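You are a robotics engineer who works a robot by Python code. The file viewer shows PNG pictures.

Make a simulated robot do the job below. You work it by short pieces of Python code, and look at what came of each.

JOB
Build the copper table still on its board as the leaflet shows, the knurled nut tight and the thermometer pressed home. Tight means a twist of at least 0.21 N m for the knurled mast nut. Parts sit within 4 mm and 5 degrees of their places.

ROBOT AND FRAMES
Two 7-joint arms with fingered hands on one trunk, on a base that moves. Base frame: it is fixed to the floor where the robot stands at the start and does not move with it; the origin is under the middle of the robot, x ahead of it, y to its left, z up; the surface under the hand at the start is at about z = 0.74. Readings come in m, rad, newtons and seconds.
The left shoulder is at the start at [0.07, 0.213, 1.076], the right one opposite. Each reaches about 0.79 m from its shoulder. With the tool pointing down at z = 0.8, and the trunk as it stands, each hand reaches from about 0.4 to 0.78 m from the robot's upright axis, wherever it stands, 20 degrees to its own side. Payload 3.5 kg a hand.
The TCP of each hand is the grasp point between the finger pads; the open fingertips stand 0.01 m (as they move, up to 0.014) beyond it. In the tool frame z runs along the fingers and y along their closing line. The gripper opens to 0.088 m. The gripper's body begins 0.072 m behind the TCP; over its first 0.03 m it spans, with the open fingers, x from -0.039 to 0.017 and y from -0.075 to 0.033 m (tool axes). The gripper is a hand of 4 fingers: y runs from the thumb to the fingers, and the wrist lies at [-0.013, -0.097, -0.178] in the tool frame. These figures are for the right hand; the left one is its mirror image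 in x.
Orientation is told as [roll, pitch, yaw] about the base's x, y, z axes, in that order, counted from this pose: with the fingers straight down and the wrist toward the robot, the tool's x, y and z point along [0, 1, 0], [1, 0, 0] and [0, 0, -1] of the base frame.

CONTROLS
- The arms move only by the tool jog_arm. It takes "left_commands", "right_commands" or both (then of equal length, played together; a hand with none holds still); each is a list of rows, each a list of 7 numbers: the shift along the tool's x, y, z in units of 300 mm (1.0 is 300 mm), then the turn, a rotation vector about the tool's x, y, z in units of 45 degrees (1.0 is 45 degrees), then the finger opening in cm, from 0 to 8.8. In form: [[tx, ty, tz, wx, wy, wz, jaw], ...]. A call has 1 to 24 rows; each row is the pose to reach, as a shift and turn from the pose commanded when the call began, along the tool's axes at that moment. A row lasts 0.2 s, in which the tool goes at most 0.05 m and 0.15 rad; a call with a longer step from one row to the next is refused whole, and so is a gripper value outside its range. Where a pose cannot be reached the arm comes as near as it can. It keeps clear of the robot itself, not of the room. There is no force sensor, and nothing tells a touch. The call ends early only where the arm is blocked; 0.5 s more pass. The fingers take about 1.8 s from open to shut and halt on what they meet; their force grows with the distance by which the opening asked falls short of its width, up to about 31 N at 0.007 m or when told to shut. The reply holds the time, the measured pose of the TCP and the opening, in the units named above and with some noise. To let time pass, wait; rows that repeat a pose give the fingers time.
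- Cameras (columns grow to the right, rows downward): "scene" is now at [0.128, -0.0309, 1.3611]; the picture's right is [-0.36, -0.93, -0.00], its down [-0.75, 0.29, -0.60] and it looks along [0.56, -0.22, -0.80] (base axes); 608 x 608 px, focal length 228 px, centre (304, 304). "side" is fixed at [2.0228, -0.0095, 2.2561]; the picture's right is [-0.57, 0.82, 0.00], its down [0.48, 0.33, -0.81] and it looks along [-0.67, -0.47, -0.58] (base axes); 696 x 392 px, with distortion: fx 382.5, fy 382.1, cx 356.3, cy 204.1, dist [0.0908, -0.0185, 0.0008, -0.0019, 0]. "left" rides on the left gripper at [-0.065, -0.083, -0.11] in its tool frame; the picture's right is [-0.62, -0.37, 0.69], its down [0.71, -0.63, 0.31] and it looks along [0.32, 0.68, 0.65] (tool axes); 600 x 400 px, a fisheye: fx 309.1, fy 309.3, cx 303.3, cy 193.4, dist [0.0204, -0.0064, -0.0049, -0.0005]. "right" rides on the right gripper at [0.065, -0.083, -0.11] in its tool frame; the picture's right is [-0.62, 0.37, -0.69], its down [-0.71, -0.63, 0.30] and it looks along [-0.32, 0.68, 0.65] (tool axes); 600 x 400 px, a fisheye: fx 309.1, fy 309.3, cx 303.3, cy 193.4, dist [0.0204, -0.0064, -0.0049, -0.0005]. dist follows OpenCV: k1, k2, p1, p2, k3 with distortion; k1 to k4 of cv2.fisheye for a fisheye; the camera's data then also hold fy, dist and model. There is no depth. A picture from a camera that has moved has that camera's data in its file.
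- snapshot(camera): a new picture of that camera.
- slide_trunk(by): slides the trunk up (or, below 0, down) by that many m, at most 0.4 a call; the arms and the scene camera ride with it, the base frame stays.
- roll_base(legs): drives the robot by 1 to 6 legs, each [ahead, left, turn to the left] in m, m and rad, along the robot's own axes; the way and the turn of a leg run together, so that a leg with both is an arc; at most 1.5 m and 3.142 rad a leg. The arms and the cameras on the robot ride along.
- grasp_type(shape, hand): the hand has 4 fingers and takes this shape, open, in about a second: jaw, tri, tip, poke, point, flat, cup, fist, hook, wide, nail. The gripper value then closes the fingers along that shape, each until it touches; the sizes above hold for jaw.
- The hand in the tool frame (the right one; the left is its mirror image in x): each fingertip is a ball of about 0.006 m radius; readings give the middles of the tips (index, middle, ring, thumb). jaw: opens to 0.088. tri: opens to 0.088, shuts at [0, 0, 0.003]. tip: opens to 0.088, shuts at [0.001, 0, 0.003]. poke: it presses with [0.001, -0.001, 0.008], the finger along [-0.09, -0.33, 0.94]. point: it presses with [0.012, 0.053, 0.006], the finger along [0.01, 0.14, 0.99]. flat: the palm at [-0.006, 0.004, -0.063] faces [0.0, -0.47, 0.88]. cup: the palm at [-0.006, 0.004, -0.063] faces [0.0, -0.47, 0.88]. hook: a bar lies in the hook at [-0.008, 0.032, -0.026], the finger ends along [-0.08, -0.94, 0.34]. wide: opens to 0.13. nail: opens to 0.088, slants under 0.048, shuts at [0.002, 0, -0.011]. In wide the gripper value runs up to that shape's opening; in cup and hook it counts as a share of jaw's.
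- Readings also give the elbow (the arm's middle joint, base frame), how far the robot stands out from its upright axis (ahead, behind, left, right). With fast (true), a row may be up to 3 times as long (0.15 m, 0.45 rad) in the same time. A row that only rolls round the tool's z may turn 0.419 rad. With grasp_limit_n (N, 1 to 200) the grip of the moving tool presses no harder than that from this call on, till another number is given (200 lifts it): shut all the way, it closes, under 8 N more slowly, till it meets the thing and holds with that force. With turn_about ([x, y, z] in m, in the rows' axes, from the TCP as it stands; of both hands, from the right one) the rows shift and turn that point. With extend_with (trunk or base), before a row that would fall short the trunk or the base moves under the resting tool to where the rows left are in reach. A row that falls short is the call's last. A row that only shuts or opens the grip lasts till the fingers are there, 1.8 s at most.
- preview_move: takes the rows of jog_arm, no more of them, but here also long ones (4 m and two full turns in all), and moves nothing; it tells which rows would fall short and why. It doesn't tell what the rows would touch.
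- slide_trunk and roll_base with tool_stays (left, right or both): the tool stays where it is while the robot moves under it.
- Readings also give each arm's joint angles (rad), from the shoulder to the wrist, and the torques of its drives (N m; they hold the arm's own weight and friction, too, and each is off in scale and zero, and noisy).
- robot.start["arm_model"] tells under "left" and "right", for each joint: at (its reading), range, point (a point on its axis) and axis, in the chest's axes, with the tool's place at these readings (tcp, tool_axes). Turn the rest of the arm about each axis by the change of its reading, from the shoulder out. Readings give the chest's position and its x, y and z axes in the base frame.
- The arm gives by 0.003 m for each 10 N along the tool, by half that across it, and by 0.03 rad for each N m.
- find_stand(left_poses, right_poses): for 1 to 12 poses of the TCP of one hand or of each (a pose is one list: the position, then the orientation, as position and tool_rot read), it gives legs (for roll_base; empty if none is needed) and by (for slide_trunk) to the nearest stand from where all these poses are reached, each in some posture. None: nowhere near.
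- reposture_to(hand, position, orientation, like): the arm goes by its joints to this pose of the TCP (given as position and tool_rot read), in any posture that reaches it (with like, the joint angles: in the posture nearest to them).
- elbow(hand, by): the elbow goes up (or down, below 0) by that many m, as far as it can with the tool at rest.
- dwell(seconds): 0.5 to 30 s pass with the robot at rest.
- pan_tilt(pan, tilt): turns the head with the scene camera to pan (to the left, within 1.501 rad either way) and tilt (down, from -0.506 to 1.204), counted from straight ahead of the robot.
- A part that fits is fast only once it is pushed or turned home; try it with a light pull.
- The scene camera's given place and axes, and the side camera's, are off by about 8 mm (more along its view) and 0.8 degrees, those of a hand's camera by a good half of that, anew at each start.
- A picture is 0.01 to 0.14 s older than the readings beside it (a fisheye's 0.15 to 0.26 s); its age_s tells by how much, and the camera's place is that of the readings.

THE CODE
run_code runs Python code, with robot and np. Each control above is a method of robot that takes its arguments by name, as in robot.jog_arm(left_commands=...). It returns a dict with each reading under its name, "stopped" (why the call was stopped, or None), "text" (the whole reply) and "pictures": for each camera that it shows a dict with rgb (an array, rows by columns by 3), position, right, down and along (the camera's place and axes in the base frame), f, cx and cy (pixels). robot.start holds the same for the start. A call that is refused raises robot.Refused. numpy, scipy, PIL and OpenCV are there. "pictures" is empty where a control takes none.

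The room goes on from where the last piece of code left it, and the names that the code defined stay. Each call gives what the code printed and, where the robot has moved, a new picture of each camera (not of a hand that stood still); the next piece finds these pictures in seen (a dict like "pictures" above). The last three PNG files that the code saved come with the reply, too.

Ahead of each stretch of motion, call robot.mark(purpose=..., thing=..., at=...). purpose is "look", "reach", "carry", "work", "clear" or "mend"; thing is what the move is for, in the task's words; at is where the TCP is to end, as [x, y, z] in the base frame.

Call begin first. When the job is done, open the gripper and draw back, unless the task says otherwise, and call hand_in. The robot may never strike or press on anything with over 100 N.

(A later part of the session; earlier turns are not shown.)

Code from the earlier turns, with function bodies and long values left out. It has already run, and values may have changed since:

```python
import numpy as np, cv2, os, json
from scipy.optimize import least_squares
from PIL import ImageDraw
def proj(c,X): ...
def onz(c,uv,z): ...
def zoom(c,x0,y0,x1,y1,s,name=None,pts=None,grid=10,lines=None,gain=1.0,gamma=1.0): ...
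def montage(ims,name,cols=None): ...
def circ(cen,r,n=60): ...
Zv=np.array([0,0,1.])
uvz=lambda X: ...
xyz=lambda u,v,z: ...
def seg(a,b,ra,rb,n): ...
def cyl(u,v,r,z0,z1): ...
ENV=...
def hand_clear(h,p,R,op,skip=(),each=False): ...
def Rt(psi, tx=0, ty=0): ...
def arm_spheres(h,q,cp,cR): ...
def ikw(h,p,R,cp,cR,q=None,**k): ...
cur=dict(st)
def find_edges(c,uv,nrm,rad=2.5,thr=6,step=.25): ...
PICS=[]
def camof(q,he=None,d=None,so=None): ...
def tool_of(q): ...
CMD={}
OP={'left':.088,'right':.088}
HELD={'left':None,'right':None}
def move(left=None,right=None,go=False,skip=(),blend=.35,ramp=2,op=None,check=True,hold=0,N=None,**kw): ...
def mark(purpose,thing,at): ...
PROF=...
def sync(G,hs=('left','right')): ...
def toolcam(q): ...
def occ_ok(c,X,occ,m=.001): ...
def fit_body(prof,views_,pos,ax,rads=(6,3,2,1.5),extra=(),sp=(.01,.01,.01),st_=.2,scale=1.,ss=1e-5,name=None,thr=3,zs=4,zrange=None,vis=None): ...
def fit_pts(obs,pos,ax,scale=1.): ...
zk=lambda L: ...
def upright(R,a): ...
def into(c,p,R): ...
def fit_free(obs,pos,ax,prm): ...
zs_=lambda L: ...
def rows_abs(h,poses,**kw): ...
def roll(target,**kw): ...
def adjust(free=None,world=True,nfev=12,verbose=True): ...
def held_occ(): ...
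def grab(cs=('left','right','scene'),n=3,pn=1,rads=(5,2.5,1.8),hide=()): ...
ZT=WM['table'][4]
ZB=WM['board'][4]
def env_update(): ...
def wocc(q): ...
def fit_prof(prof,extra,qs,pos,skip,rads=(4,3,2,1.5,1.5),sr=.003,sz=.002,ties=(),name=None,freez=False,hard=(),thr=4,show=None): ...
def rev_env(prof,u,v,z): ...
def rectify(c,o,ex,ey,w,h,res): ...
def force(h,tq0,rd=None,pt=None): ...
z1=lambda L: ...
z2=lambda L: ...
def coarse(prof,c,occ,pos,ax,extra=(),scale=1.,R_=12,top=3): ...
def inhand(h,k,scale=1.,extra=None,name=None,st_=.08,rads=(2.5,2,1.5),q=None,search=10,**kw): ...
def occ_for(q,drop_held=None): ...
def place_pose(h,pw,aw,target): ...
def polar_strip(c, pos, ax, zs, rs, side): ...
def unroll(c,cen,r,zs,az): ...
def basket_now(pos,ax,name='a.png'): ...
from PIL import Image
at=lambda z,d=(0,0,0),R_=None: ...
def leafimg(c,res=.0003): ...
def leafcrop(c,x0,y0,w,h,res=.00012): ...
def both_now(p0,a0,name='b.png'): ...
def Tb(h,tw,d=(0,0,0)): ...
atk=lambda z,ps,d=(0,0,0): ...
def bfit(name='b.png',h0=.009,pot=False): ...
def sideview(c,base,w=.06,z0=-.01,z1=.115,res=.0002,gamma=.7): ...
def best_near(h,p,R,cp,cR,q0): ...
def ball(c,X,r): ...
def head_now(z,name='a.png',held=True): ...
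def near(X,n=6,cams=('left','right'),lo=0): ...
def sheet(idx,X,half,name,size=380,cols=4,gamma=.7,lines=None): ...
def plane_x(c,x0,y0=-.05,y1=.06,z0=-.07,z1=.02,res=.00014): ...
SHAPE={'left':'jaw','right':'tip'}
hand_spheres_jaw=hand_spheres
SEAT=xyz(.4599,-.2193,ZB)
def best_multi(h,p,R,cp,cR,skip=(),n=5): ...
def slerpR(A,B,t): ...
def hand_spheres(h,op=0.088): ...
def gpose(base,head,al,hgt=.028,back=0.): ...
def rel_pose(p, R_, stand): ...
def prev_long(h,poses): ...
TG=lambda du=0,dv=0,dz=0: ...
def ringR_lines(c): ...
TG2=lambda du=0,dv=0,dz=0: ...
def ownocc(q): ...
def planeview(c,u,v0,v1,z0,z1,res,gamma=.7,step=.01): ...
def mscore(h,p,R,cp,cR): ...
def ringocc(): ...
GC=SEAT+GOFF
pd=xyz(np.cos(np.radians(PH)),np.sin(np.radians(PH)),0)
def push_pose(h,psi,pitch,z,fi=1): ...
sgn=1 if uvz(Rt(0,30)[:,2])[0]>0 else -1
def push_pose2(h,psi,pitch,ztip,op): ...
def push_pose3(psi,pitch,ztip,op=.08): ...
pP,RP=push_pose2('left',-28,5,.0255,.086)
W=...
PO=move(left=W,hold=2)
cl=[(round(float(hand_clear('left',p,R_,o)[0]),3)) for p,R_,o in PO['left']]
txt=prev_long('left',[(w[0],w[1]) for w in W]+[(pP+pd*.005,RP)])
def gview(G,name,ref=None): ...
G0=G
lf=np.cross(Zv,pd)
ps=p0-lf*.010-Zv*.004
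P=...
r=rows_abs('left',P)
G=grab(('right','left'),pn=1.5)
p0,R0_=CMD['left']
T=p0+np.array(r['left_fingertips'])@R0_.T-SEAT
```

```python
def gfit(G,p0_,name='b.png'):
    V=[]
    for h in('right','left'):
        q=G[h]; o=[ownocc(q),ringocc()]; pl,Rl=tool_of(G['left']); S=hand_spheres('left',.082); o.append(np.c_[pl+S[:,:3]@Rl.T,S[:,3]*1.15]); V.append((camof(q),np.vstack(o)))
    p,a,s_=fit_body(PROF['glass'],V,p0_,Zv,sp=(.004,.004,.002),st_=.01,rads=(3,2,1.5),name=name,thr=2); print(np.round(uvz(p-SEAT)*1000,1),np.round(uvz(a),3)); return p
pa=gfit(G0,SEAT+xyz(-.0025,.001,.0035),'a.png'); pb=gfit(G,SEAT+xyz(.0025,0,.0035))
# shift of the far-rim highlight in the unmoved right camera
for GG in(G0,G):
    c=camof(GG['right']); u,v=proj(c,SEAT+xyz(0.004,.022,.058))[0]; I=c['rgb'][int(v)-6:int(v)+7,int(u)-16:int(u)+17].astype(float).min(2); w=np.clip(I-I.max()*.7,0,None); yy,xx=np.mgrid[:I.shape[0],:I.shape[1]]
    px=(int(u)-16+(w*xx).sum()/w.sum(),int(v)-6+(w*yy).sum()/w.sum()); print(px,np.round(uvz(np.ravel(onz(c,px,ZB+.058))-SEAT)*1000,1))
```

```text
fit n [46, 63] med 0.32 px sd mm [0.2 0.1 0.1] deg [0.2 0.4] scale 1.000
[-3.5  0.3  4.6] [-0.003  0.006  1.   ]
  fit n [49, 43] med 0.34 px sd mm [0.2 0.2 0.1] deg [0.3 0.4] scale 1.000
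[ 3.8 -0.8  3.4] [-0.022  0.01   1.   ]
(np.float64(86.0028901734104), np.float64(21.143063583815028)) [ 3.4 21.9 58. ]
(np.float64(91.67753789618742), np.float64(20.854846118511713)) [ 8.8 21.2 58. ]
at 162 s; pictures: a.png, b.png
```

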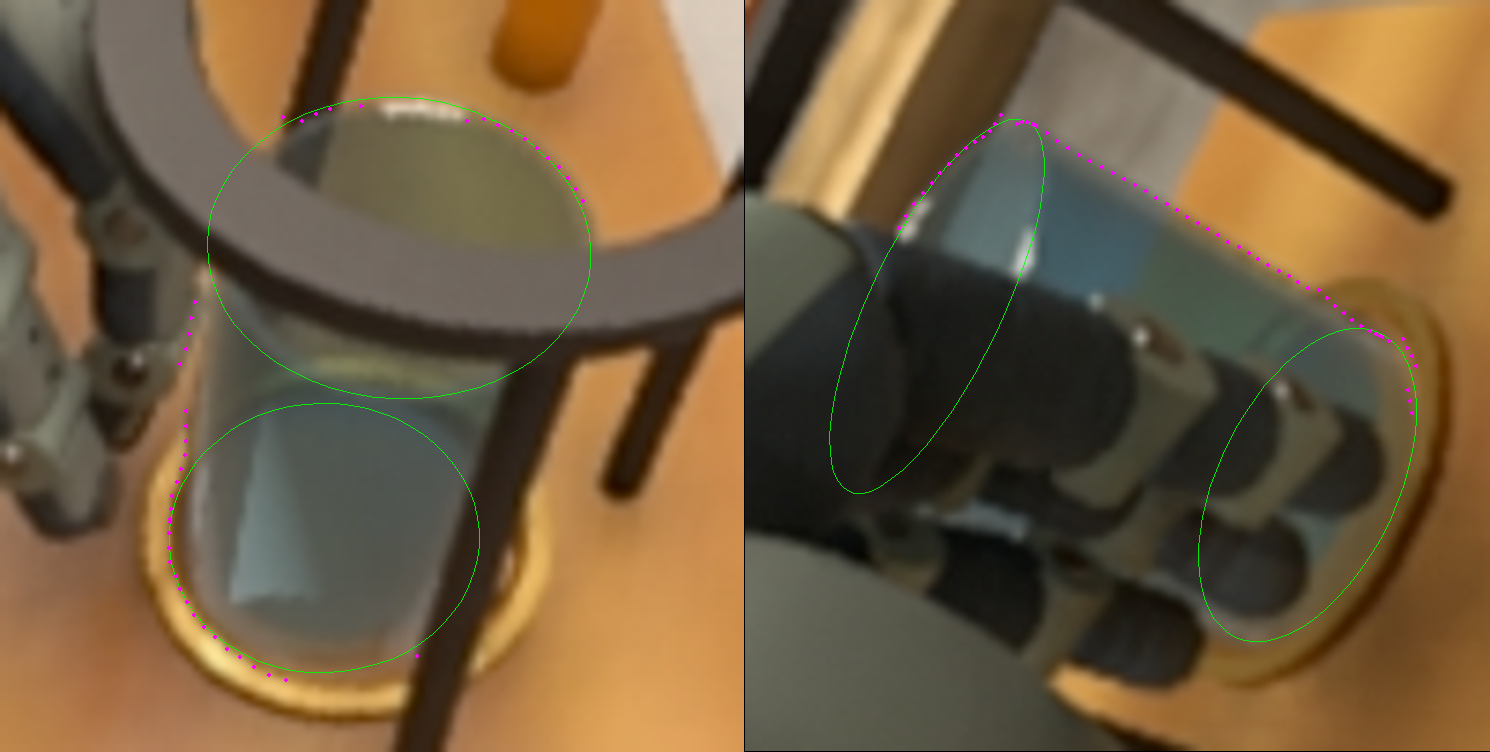

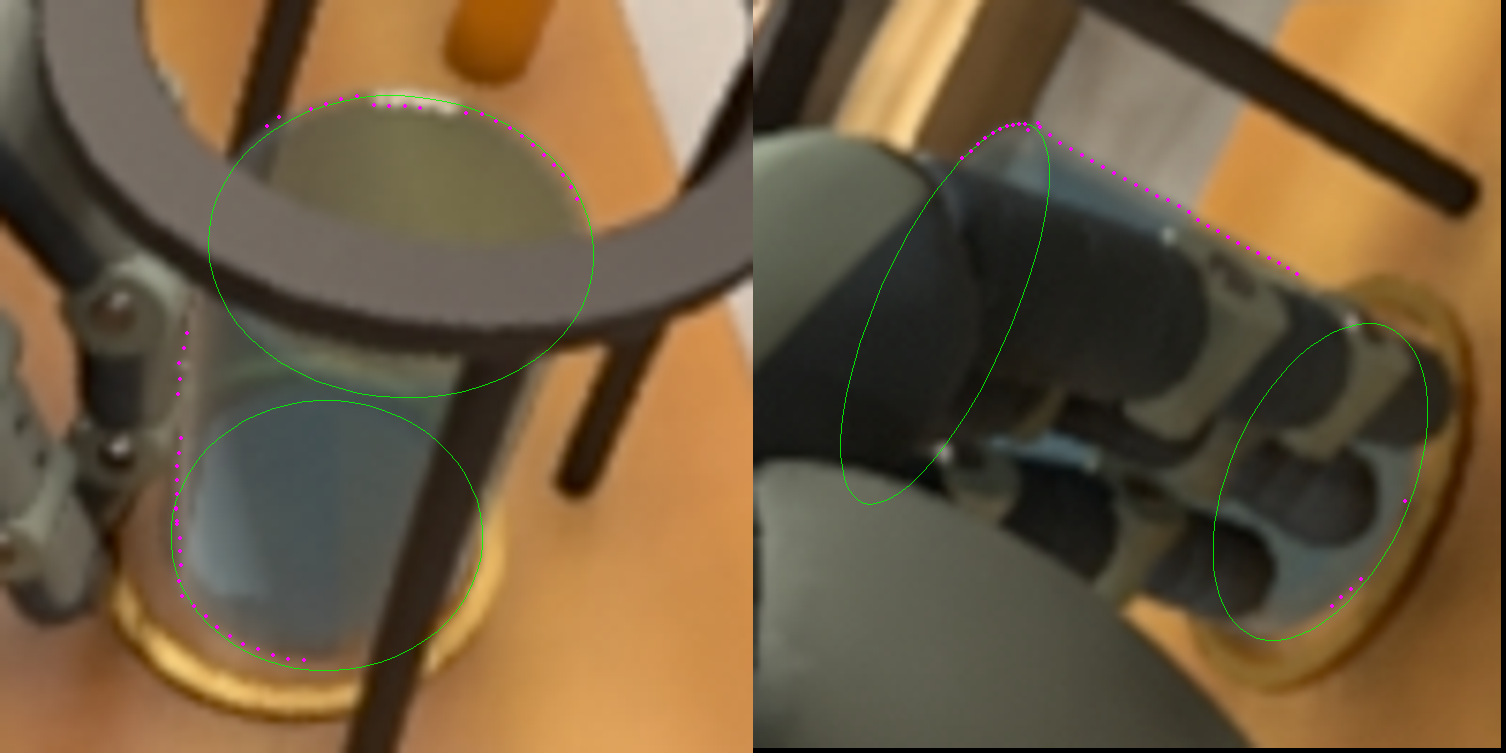

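```python
BS=xyz(.4602,-.0344,ZB)
print([(i,PICS[i]['cam']) for i in range(104,len(PICS))])
sheet((109,112,29,30,31,95),BS+Zv*.015,.05,'a.png',size=500,cols=3,gamma=.6,lines=[BS+circ([0,0,z],r_) for r_,z in PROF['burner'][:5]])
c=camof(PICS[97]); u,v=proj(c,SEAT)[0]
c2=camof(PICS[94]); u2,v2=proj(c2,SEAT)[0]
montage([zoom(c,u-50,v-50,u+50,v+50,7.5,grid=0,gamma=.8),zoom(c2,u2-40,v2-40,u2+40,v2+40,9.3,grid=0,gamma=.8)],'b.png',2)
```

```text
[(104, 'left'), (105, 'right'), (106, 'left'), (107, 'scene'), (108, 'right'), (109, 'left'), (110, 'scene'), (111, 'right'), (112, 'left')]
at 162 s; pictures: a.png, b.png
```

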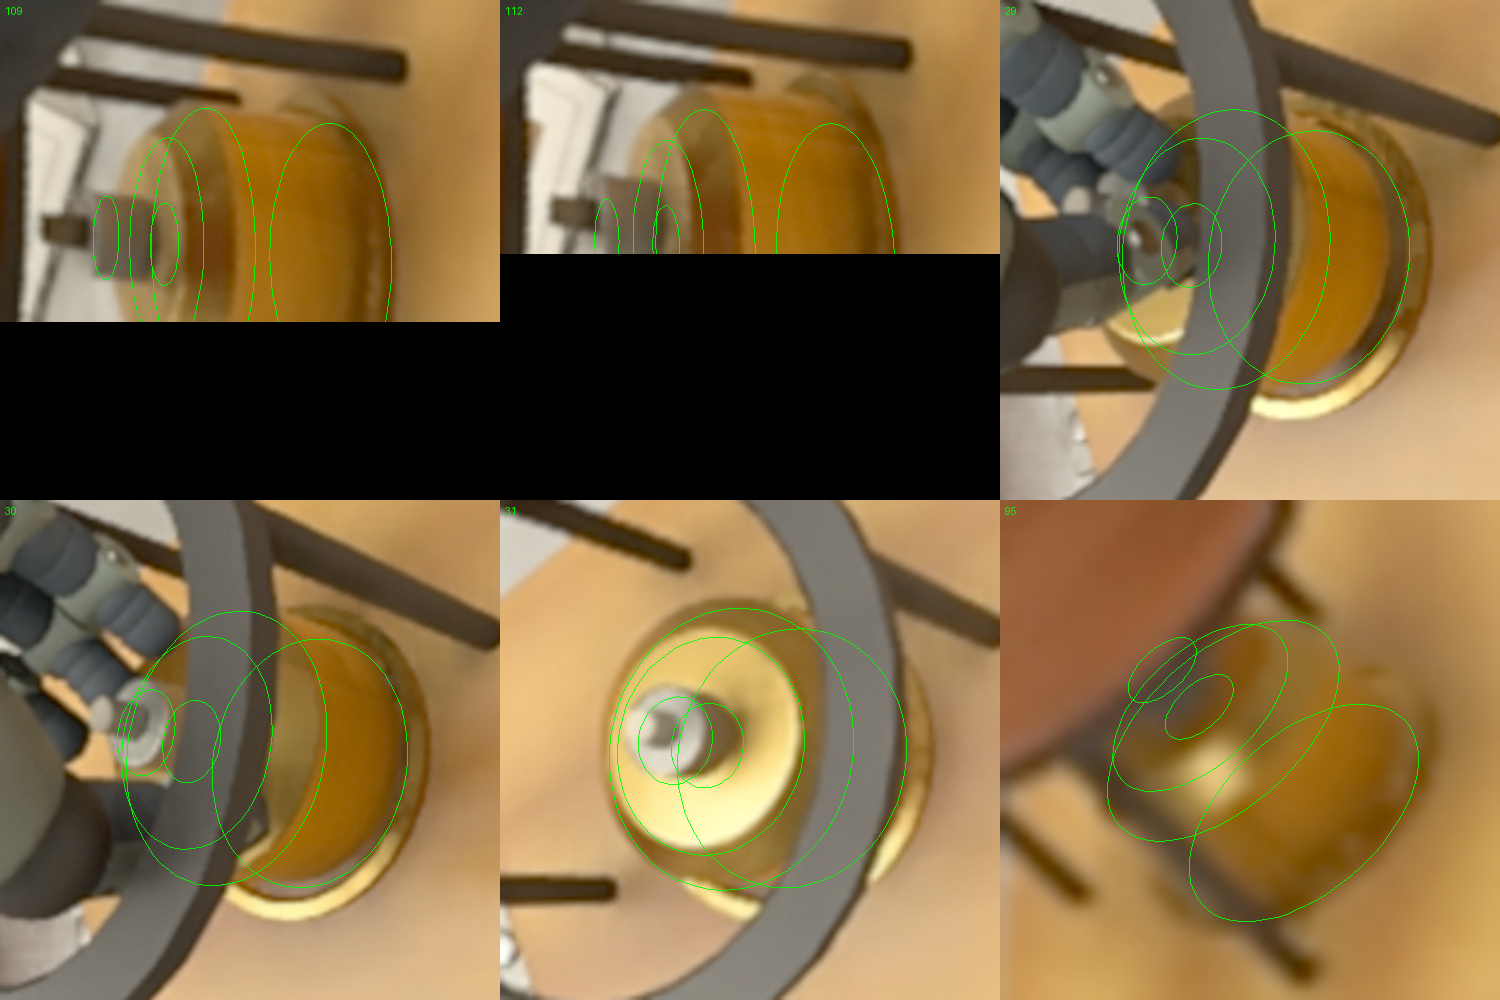

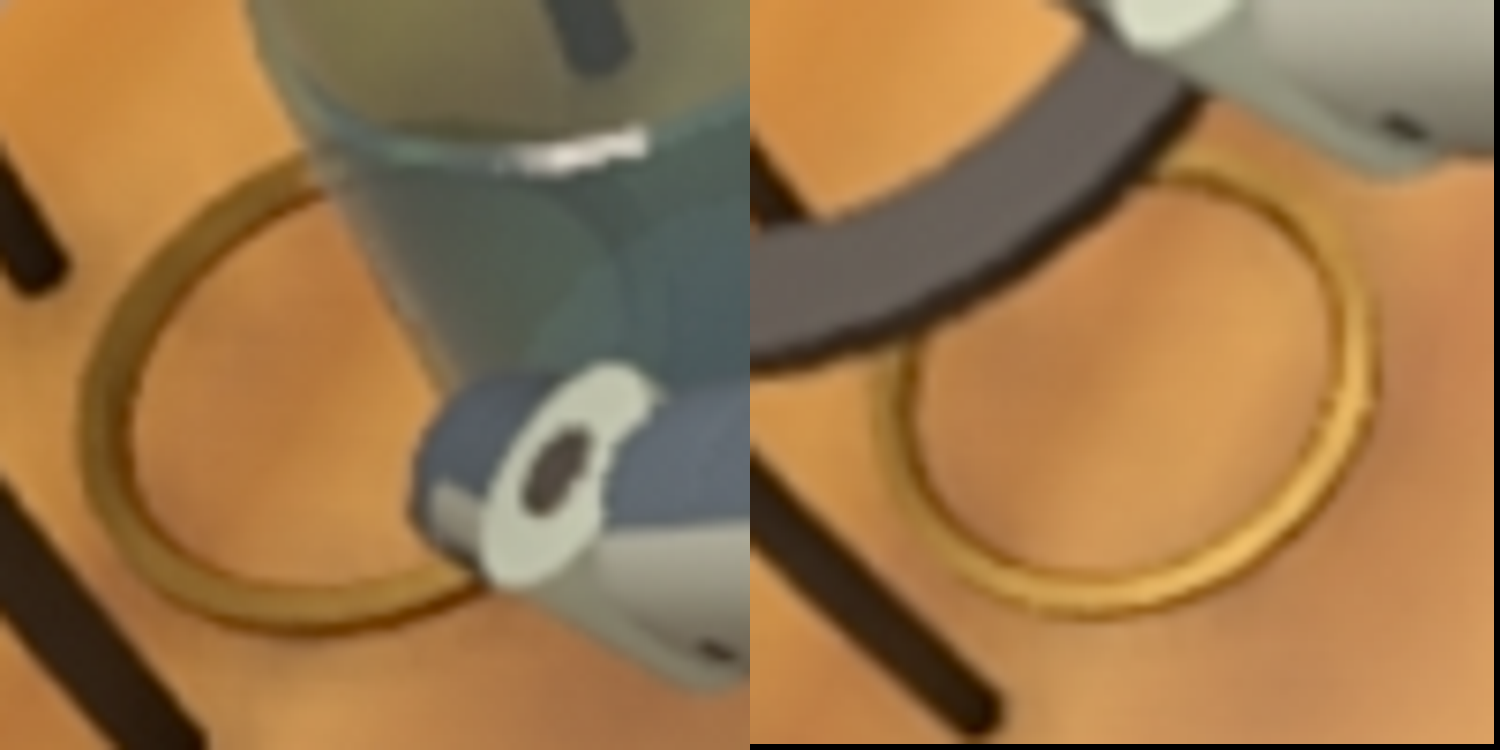

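```python
def ringLocc(pot=True):
    S=[np.r_[BS+xyz(.049*np.cos(t),.049*np.sin(t),.0735),.007] for t in np.linspace(0,2*np.pi,70)]
    for x,y in[(-.002,.049),(-.002,-.049),(.049,0)]: S+=[np.r_[BS+xyz(x,y,z),.004] for z in np.arange(0,.07,.003)]
    if pot: S+=[np.r_[BS+xyz(.03*np.cos(t),.03*np.sin(t),.105),.035] for t in np.linspace(0,2*np.pi,20)]
    return np.array(S)
V=[(camof(PICS[i]),np.r_[ownocc(PICS[i]),ringLocc(i>31)]) for i in(31,109,112,95,98)]
pbn,abn,s_=fit_body(PROF['burner'],V,BS+xyz(.001,0,.003),Zv,sp=(.004,.004,.004),st_=.05,rads=(4,3,2,1.5),name='a.png',zrange=(.006,.06)); print(np.round(uvz(pbn-BS)*1000,1),np.round(uvz(abn),3))
ims=[]
for i in(29,30,31,109):
    im=rectify(camof(PICS[i]),BS+xyz(.045,.045,.003),xyz(0,-1,0),xyz(-1,0,0),.09,.09,.000225); im=Image.fromarray(((np.array(im)/255.)**.7*255).astype(np.uint8)); d=ImageDraw.Draw(im,'RGBA')
    for r_ in(.029,.033): r_/=.000225; d.ellipse([200-r_,200-r_,200+r_,200+r_],outline=(0,255,255,160))
    ims.append(im)
montage(ims,'b.png',4)
```

```text
fit n [52, 4, 6, 6] med 0.24 px sd mm [0.4 0.3 0.5] deg [1.  1.2] scale 1.000
[ 0.3 -6.3  7.1] [-0.074  0.106  0.992]
at 162 s; pictures: a.png, b.png
```

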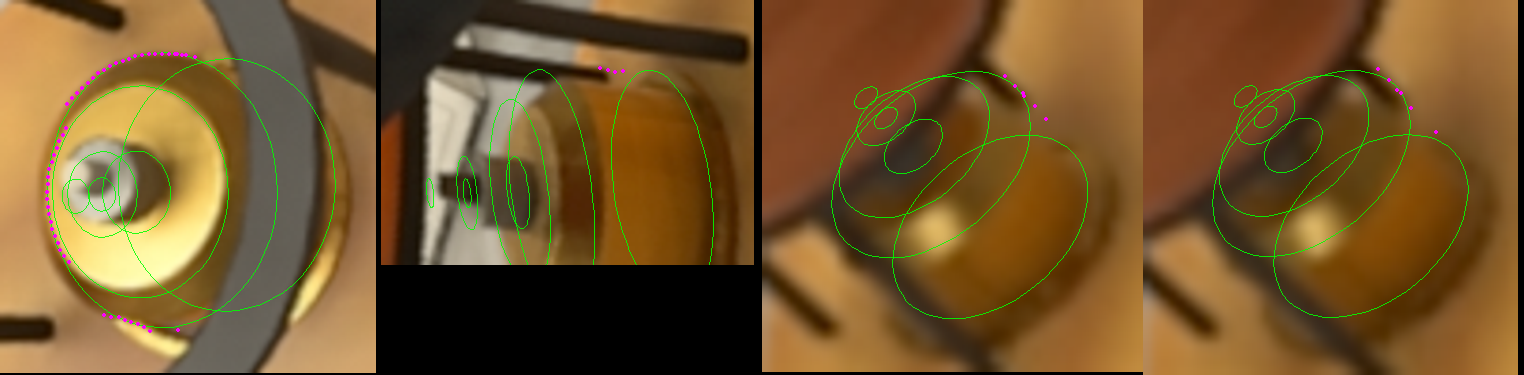

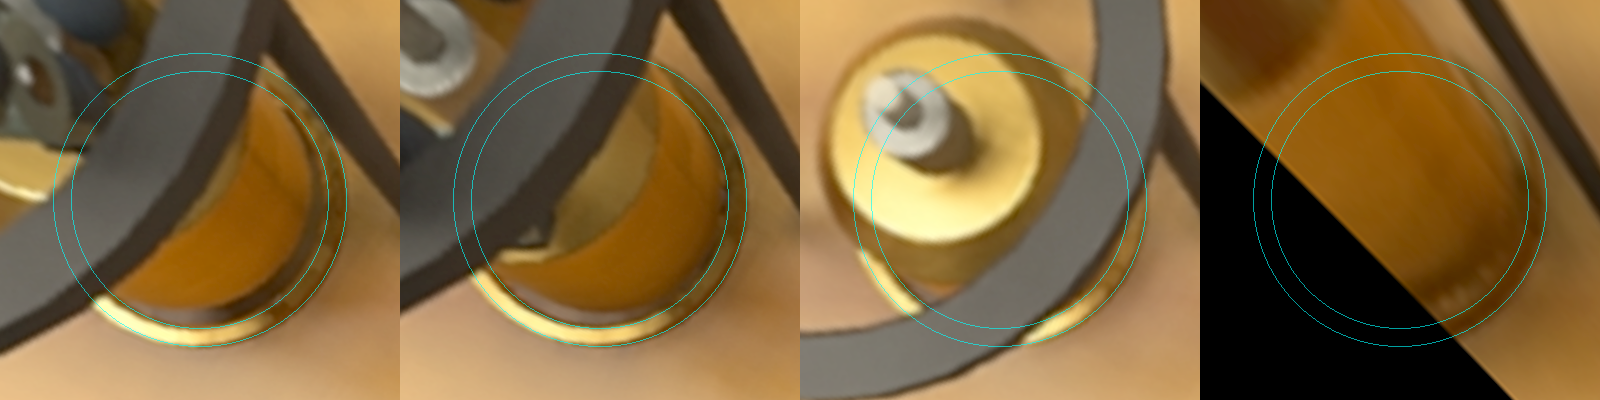

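```python
ims=[]
for i in(109,112,31,30):
    c=camof(PICS[i]); im=sideview(c,BS,w=.036,z0=-.012,z1=.07,res=.000185,gamma=.6); ims.append(im); d=uvz(BS+Zv*.04-c['position']); print(i,np.round(d,3),'az %.0f el %.0f'%(np.degrees(np.arctan2(d[1],d[0])),np.degrees(np.arctan2(-d[2],np.hypot(d[0],d[1])))))
B0=xyz(0.8223845,-0.02045806,ZT)
for i in(10,12,17,18):
    c=camof(PICS[i]); im=sideview(c,B0,w=.036,z0=-.012,z1=.07,res=.000185,gamma=.6); ims.append(im)
montage(ims,'a.png',4)
```

```text
109 [ 0.196  0.169 -0.084] az 41 el 18
112 [ 0.188  0.18  -0.079] az 44 el 17
31 [ 0.074  0.091 -0.189] az 51 el 58
30 [ 0.076  0.093 -0.103] az 51 el 41
at 162 s; pictures: a.png
```

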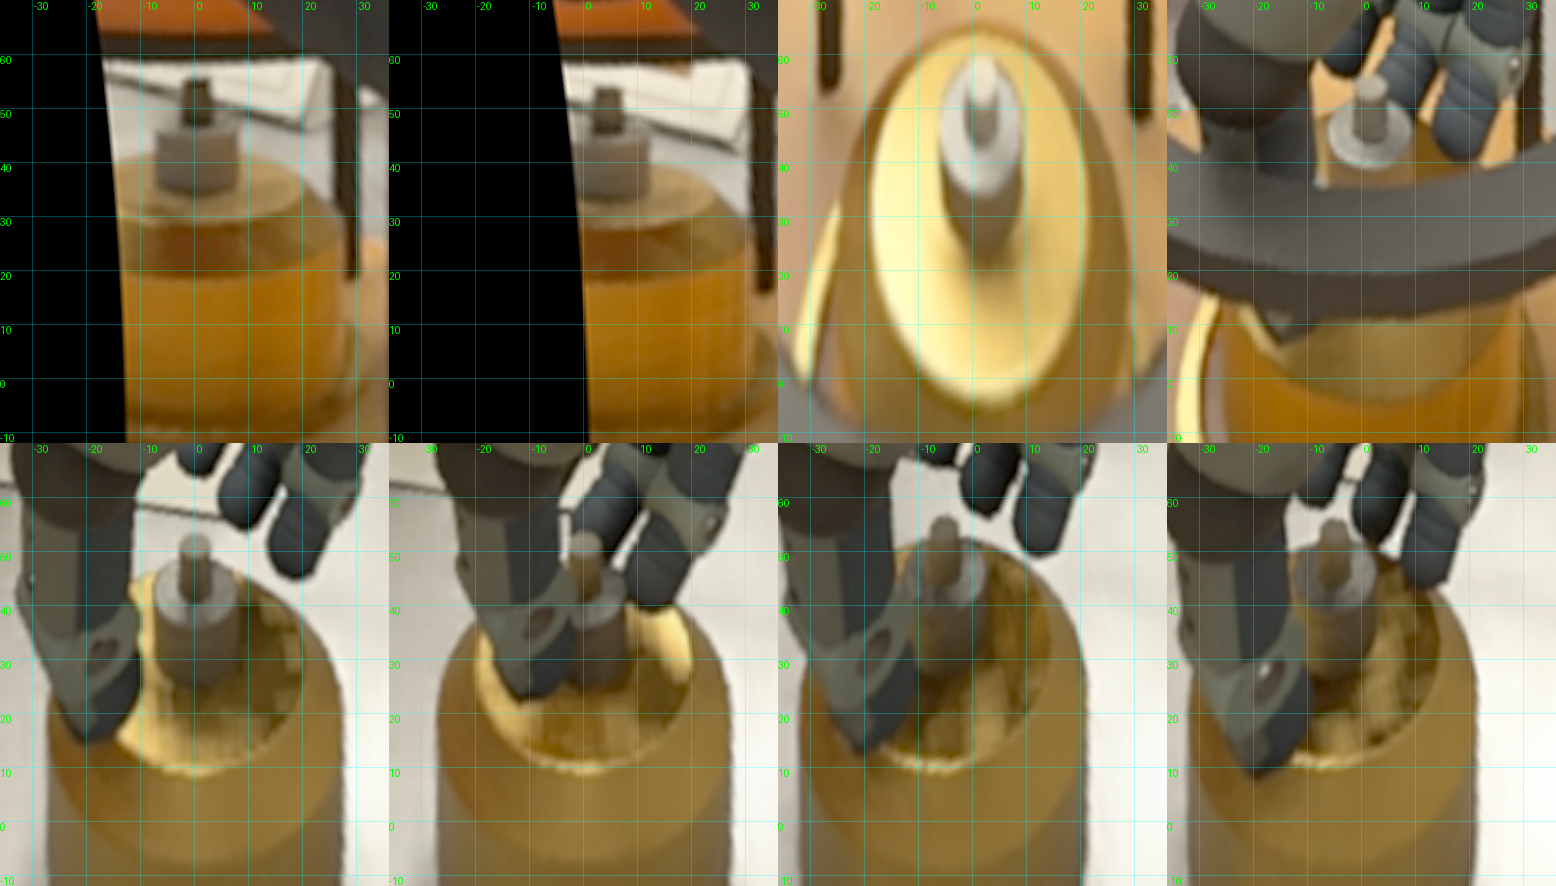

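```python
# seat ring as a flat annulus: fit height, centre and radii over several views
QV=[PICS[i] for i in(94,97,105,108,102,2,25,5) ]
def seatfit(x,rad):
    obs=[]
    for q in QV:
        c=camof(q); t=np.linspace(0,2*np.pi,90,endpoint=False)
        for k in(0,1):
            X=xyz(x[0],x[1],x[2])+x[3+k]*np.c_[np.cos(t),np.sin(t),0*t]; uv=proj(c,X); uv2=proj(c,X+1e-4*np.c_[np.cos(t),np.sin(t),0*t]); tg=np.roll(uv,-1,0)-np.roll(uv,1,0); n=np.c_[tg[:,1],-tg[:,0]]; n/=np.linalg.norm(n,axis=1)[:,None]
            S=[ownocc(q),ringocc()]
            if q['env'].get('glass') is None: S.append(np.array([np.r_[tool_of(q)[0]+Zv*dz,.028] for dz in(-.02,0,.02)]))
            elif abs(q['env']['glass'][0][1][0]-.46)<.02: S.append(np.array([np.r_[SEAT+Zv*dz,.024] for dz in(.02,.03,.045)]))
            ok=occ_ok(c,X,np.vstack(S))&(uv[:,0]>5)&(uv[:,0]<595)&(uv[:,1]>5)&(uv[:,1]<395)
            if ok.sum()<3: continue
            e,g,_=find_edges(c,uv[ok],n[ok],rad,thr=3); obs.append((c,k,t[ok][g],e[g],n[ok][g]))
    f=lambda x:np.concatenate([((proj(c,xyz(x[0],x[1],x[2])+x[3+k]*np.c_[np.cos(t),np.sin(t),0*t])-e)*n).sum(1) for c,k,t,e,n in obs])
    s=least_squares(f,x,loss='cauchy',f_scale=.4,x_scale=.001); print(np.round(s.x,4),[len(o[2]) for o in obs],np.median(np.abs(s.fun))); return s.x
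x=np.array([.4599,-.2193,ZB+.003,.0235,.028])
for rad in(1.5,1.2,1.): x=seatfit(x,rad)
SEATFIT=x
ims=[]
for i in(97,109,105):
    ims.append(sideview(camof(PICS[i]),SEAT+xyz(-.002,-.04,0),w=.012,z0=-.008,z1=.02,res=.00006))
ims.append(sideview(camof(PICS[97]),xyz(.508,-.1364,ZB),w=.012,z0=-.012,z1=.016,res=.00006))
montage(ims,'a.png',4)
ct=toolcam(G['right']); montage([plane_x(ct,.007,y0=-.09,y1=.02,z0=-.09,z1=.005,res=.00015),plane_x(ct,.0,y0=-.09,y1=.02,z0=-.09,z1=.005,res=.00015)],'b.png',2)
```

```text
[ 0.4601 -0.2185  0.7565  0.0242  0.0277] [63, 45, 40, 28, 29, 43, 29, 35, 49, 35, 48, 3] 0.41393958700807143
[ 0.46   -0.2185  0.7568  0.0244  0.0277] [57, 39, 9, 29, 30, 42, 30, 43, 23, 36, 48, 20] 0.25652576069470456
[ 0.46   -0.2186  0.7571  0.0245  0.0278] [58, 36, 16, 26, 31, 42, 31, 43, 21, 34, 48, 23] 0.23364167496263255
at 162 s; pictures: a.png, b.png
```

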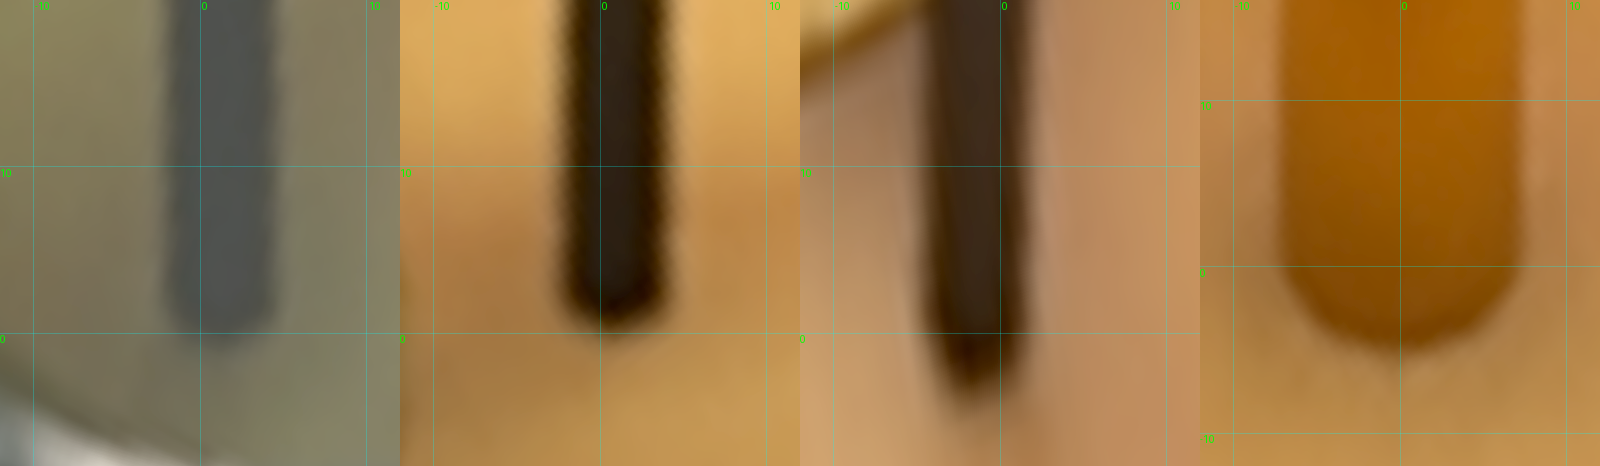

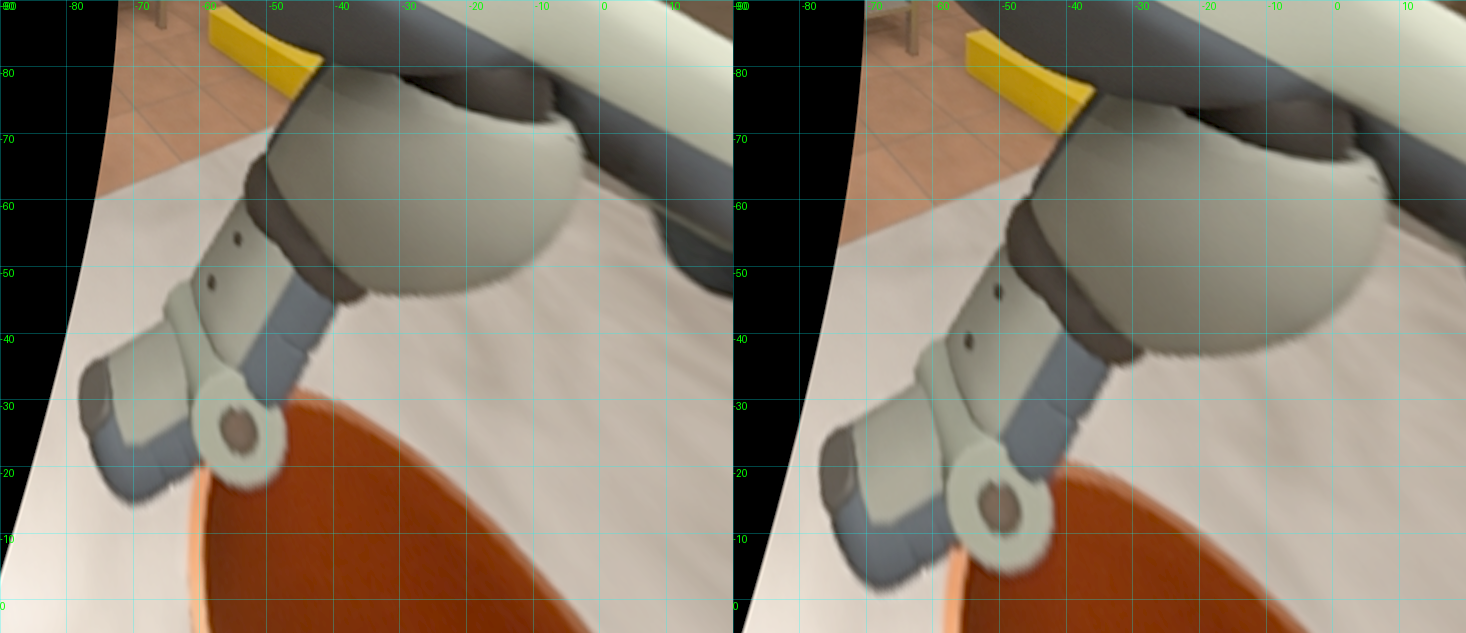

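```python
SEAT=xyz(.4600,-.2187,.7555); ims=[]
for i in(102,108,111):
    im=rectify(camof(PICS[i]),SEAT+xyz(.035,.035,.001),xyz(0,-1,0),xyz(-1,0,0),.07,.07,.00014); im=Image.fromarray(((np.array(im)/255.)**.7*255).astype(np.uint8)); d=ImageDraw.Draw(im,'RGBA')
    for r_ in(.0213,.0278): r_/=.00014; d.ellipse([250-r_,250-r_,250+r_,250+r_],outline=(0,255,255,130))
    ims.append(im)
montage(ims,'a.png',3)
hand_spheres_tri=hand_spheres
def hand_spheres(h,op=0.088):
    if SHAPE[h]!='wide' or op<=.088: return hand_spheres_tri(h,op)
    f=(op-.088)/.04; S=[]; mix=lambda a,b:tuple(np.array(a)*(1-f)+np.array(b)*f)
    for x0,x1,yy in [(0.005,0.008,.07),(-0.009,-0.010,.071),(-0.023,-0.028,.064)]:
        K=(x1,0.019,-0.062); xp=x0*.55+x1*.45; Pp=mix((xp,.0385,-.0315),(xp,.047,-.038)); Dp=mix((x0,.0465,-.0115),(x0,yy-.009,-.022)); T=mix((x0,.05,.003),(x0,yy,-.010))
        S+=seg(K,Pp,.0085,.007,6)+seg(Pp,Dp,.007,.0062,4)[1:]+seg(Dp,T,.0062,.006,3)[1:]
    B=mix((0,-.014,-.072),(0,-.019,-.072)); M=mix((.002,-.0355,-.039),(.002,-.04,-.048)); I_=mix((.001,-.043,-.012),(.001,-.054,-.025)); T=mix((0,-.05,.002),(0,-.0705,-.0125))
    S+=seg(B,M,.018,.0095,5)+seg(M,I_,.008,.007,5)[1:]+seg(I_,T,.007,.0062,3)[1:]
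    S=np.r_[np.array(S),hand_spheres_jaw('right',.088)[44:]]
    if h=='left': S[:,0]*=-1
    return S
GC=SEAT+xyz(.0031,-.0007,0)
def thumb_pose(azi,psi,pitch,roll_,ht,d):
    R_=Rt(psi,pitch*sgn,roll_); e=xyz(np.cos(np.radians(azi)),np.sin(np.radians(azi)),0); X=GC+Zv*ht+e*(.022+.0062+d); return X-R_@np.array([.0005,-.0705,-.0125]),R_
for azi,psi,pitch,ro in((-27,-22,0,0),(-27,-22,0,10),(-27,-22,0,-10),(-30,-25,-6,10),(-30,-25,-6,-10)):
    print(azi,psi,pitch,ro,[{k:float(v) for k,v in hand_clear('right',*thumb_pose(azi,psi,pitch,ro,ht,d),.128,('glass',),each=True).items()} for ht,d in((.03,-.003),(.03,.012),(.04,.03),(.09,.032))])
```

```text
-27 -22 0 0 [{'board': 0.026, 'mast': 0.004, 'ringR': 0.005}, {'board': 0.026, 'mast': 0.005, 'ringR': 0.01}, {'mast': 0.015, 'ringR': 0.022}, {'mast': 0.016, 'ringR': 0.012}]
-27 -22 0 10 [{'table': 0.033, 'board': 0.026, 'mast': 0.023, 'ringR': 0.004}, {'table': 0.033, 'board': 0.026, 'mast': 0.024, 'ringR': 0.01}, {'mast': 0.031, 'ringR': 0.022}, {'mast': 0.032, 'ringR': 0.012}]
-27 -22 0 -10 [{'board': 0.026, 'mast': -0.012, 'ringR': 0.005, 'pot': 0.035}, {'board': 0.026, 'mast': -0.011, 'ringR': 0.01}, {'mast': 0.004, 'ringR': 0.022}, {'mast': 0.006, 'ringR': 0.012}]
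-30 -25 -6 10 [{'table': 0.019, 'board': 0.026, 'mast': 0.023, 'ringR': 0.006}, {'table': 0.019, 'board': 0.026, 'mast': 0.03, 'ringR': 0.012}, {'table': 0.029, 'ringR': 0.023, 'rack': 0.034}, {'ringR': 0.012}]
-30 -25 -6 -10 [{'table': 0.021, 'board': 0.026, 'mast': -0.012, 'ringR': 0.006}, {'table': 0.021, 'board': 0.026, 'mast': 0.0, 'ringR': 0.012}, {'table': 0.031, 'mast': 0.018, 'ringR': 0.023, 'rack': 0.034}, {'mast': 0.02, 'ringR': 0.012}]
at 162 s; pictures: a.png
```

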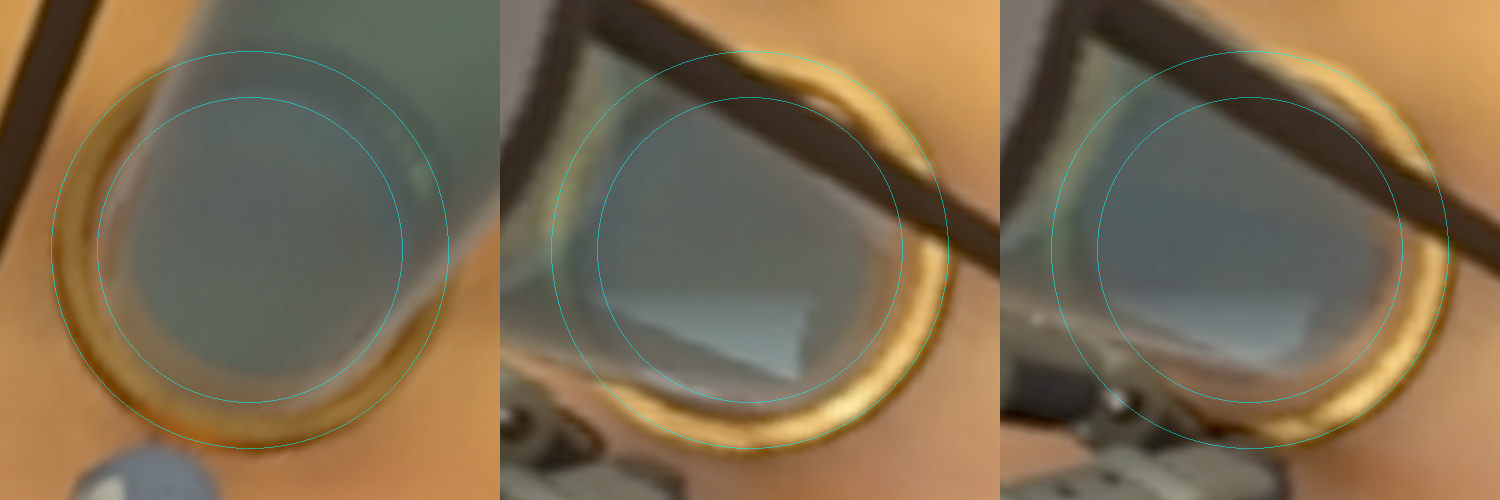

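```python
def mutual(PO):
    cp=np.array(cur['chest position']); cR=np.array(cur['chest axes']).T; q={h:np.array(cur[h+'_joint angles']) for h in CMD}; out=[]
    for i in range(max(len(v) for v in PO.values())):
        S={}
        for h in CMD:
            p,R_,o=PO[h][i] if h in PO else (*CMD[h],OP[h])
            q[h],e=ikw(h,p,R_,cp,cR,q[h],it=15,center=.01); H=hand_spheres(h,max(o,0))
            if HELD[h] is not None: H=np.r_[H,HELD[h]]
            S[h]=np.r_[np.c_[p+H[:,:3]@R_.T,H[:,3]],arm_spheres(h,q[h],cp,cR)[0]]
        A,B=S['left'],S['right']; out.append((np.linalg.norm(A[:,None,:3]-B[None,:,:3],axis=2)-A[:,3:]-B[:,3]).min())
    return np.round(out,3)
ENV['glass']=[cyl(*uvz(GC)[:2],.0228,ZB,.812)]
pl,Rl=CMD['left']; pl=np.array(cur['left_position'])*.5+pl*.5; CMD['left']=(pl,Rl)
WL=[(pl-pd*.02+Zv*.012,Rt(-31,3*sgn),.06,.6),(pl-pd*.034+Zv*.085+lf*.008,Rt(-42),.03),(xyz(.385,-.183,.96),Rt(-46),.03),(xyz(.425,-.085,1.065),Rt(-48),.03)]
TP=lambda ht,d:thumb_pose(-24,-23,-4,10,ht,d)
WR=[(xyz(.56,-.37,.91),slerpR(CMD['right'][1],TP(0,0)[1],.6),.128,.7),(*TP(.10,.036),.128,.7),(*TP(.04,.03),.128,.6),(*TP(.03,.006),.128,.3)]
PO=move(left=WL,right=WR,hold=2,maxop=13)
print(mutual(PO))
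for h in PO: print([(round(float(hand_clear(h,p,R_,o)[0]),3)) for p,R_,o in PO[h]])
print(prev_long('right',[(w[0],w[1]) for w in WR]+[TP(.03,-.004)]))
```

```text
left 17 rows; hand (0.002, 'glass', 0) arm (0.105, 'head', 0) held (9.0,) ikerr 0.0000 margin 0.07 [ 2.55  0.76  1.27  2.14  0.92 -0.41 -0.77]
right 17 rows; hand (0.005, 'glass', 14) arm (0.063, 'ringR', 14) held (9.0,) ikerr 0.0000 margin 0.18 [ 2.1  -0.03  0.47  1.81  0.58  0.26  0.61]
preview: every row is in reach
[0.186 0.184 0.179 0.174 0.17  0.164 0.149 0.11  0.085 0.053 0.06  0.076
 0.092 0.103 0.107 0.108 0.109]
[0.002, 0.007, 0.014, 0.017, 0.017, 0.017, 0.026, 0.042, 0.078, 0.073, 0.053, 0.044, 0.048, 0.051, 0.051, 0.051, 0.051]
[0.063, 0.063, 0.065, 0.067, 0.07, 0.074, 0.078, 0.057, 0.031, 0.016, 0.022, 0.018, 0.01, 0.007, 0.005, 0.005, 0.005]
every row is in reach
at 162 s; pictures: scene, side
```

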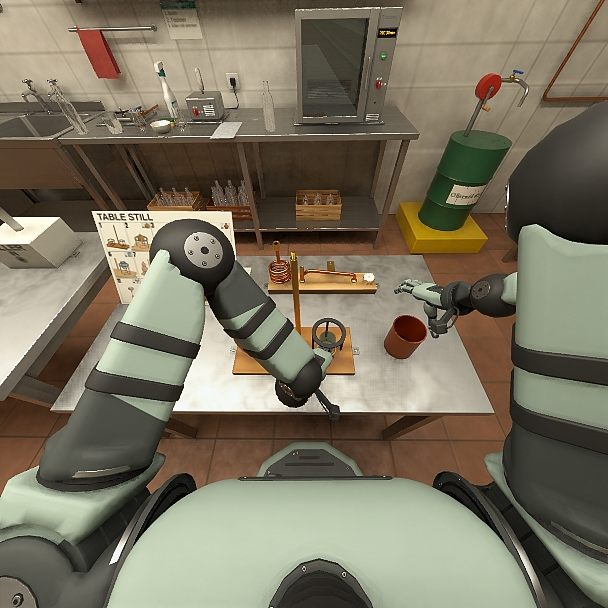

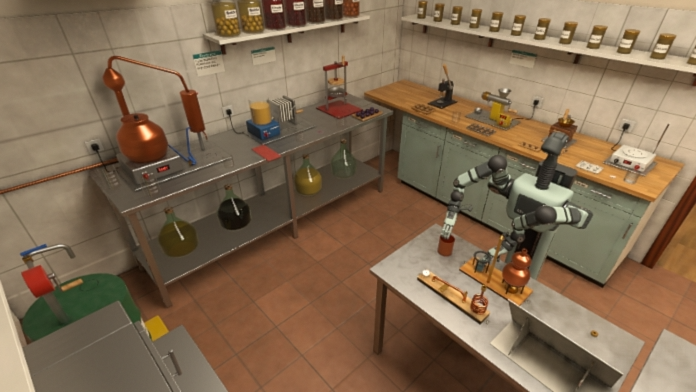

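```python
WR[-1]=(*TP(.03,.008),.128,.3)
mark('mend','glass',TP(.03,-.003)[0])
r=move(left=WL,right=WR,hold=2,maxop=13,go=True,check=False); print(r['right_fingertips'],r['right_joint angles'],r['right_gripper_width'])
G=grab(('right','left','scene')); sync(G)
p0,R0_=CMD['right']; X=p0+R0_@np.array([.0005,-.0705,-.0125]); print('thumb rel glass',uvz(X-GC),np.hypot(*(X-GC)[:2])-.0282)
def gview2(G,name):
    ims=[]
    for h,hw in(('left',35),('scene',18)):
        c=camof(G[h]); Ls=[proj(c,SEAT+circ([0,0,z],r_)) for r_,z in PROF['glass']]; m=np.vstack(Ls).mean(0)
        ims+=[zoom(c,m[0]-hw,m[1]-hw,m[0]+hw,m[1]+hw,380/hw,lines=Ls,grid=0,gamma=.6)]
    montage(ims,name,2)
gview2(G,'a.png'); G0=G
```

```text
left at [ 0.425 -0.085  1.065] read-cmd mm [-3.5  0.5  0.3] mrad [-7. -3. -2.] w 0.029 t 166.5
right at [ 0.5608 -0.2597  0.7682] read-cmd mm [-2.2  1.4 -0.4] mrad [-7. -1. -1.] w 0.1286 t 166.5
NOTE ["left joints allow a turn about the tool's z of: [3.142, -2.269]", "right joints allow a turn about the tool's z of: [1.571, -4.712]"]
[[0.0049, 0.0696, -0.0117], [-0.0088, 0.0705, -0.01], [-0.0226, 0.0701, -0.013], [0.0006, -0.0705, -0.0113]] [2.162, -0.199, 0.298, 1.829, 0.403, 0.225, 0.744] 0.1286
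[(63, 0.09), (215, 0.14), (196, 0.1)]
{'right': [-1.0, -0.5, 0.2, -0.1, -0.2, -0.3], 'left': [0.3, 1.7, -0.3, 0.5, 0.7, 0.1], 'scene': [-0.1, 0.1, -0.2, 0.2, -0.2, -0.0]}
sync left [-3.4  3.3 -1. ] [-7. -2.  0.]
sync right [-0.7  2.5 -0. ] [-5. -2. -2.]
thumb rel glass [ 0.03239938 -0.01198108  0.02970758] 0.006343681056568792
at 167 s; pictures: scene, right, left, side, a.png
```

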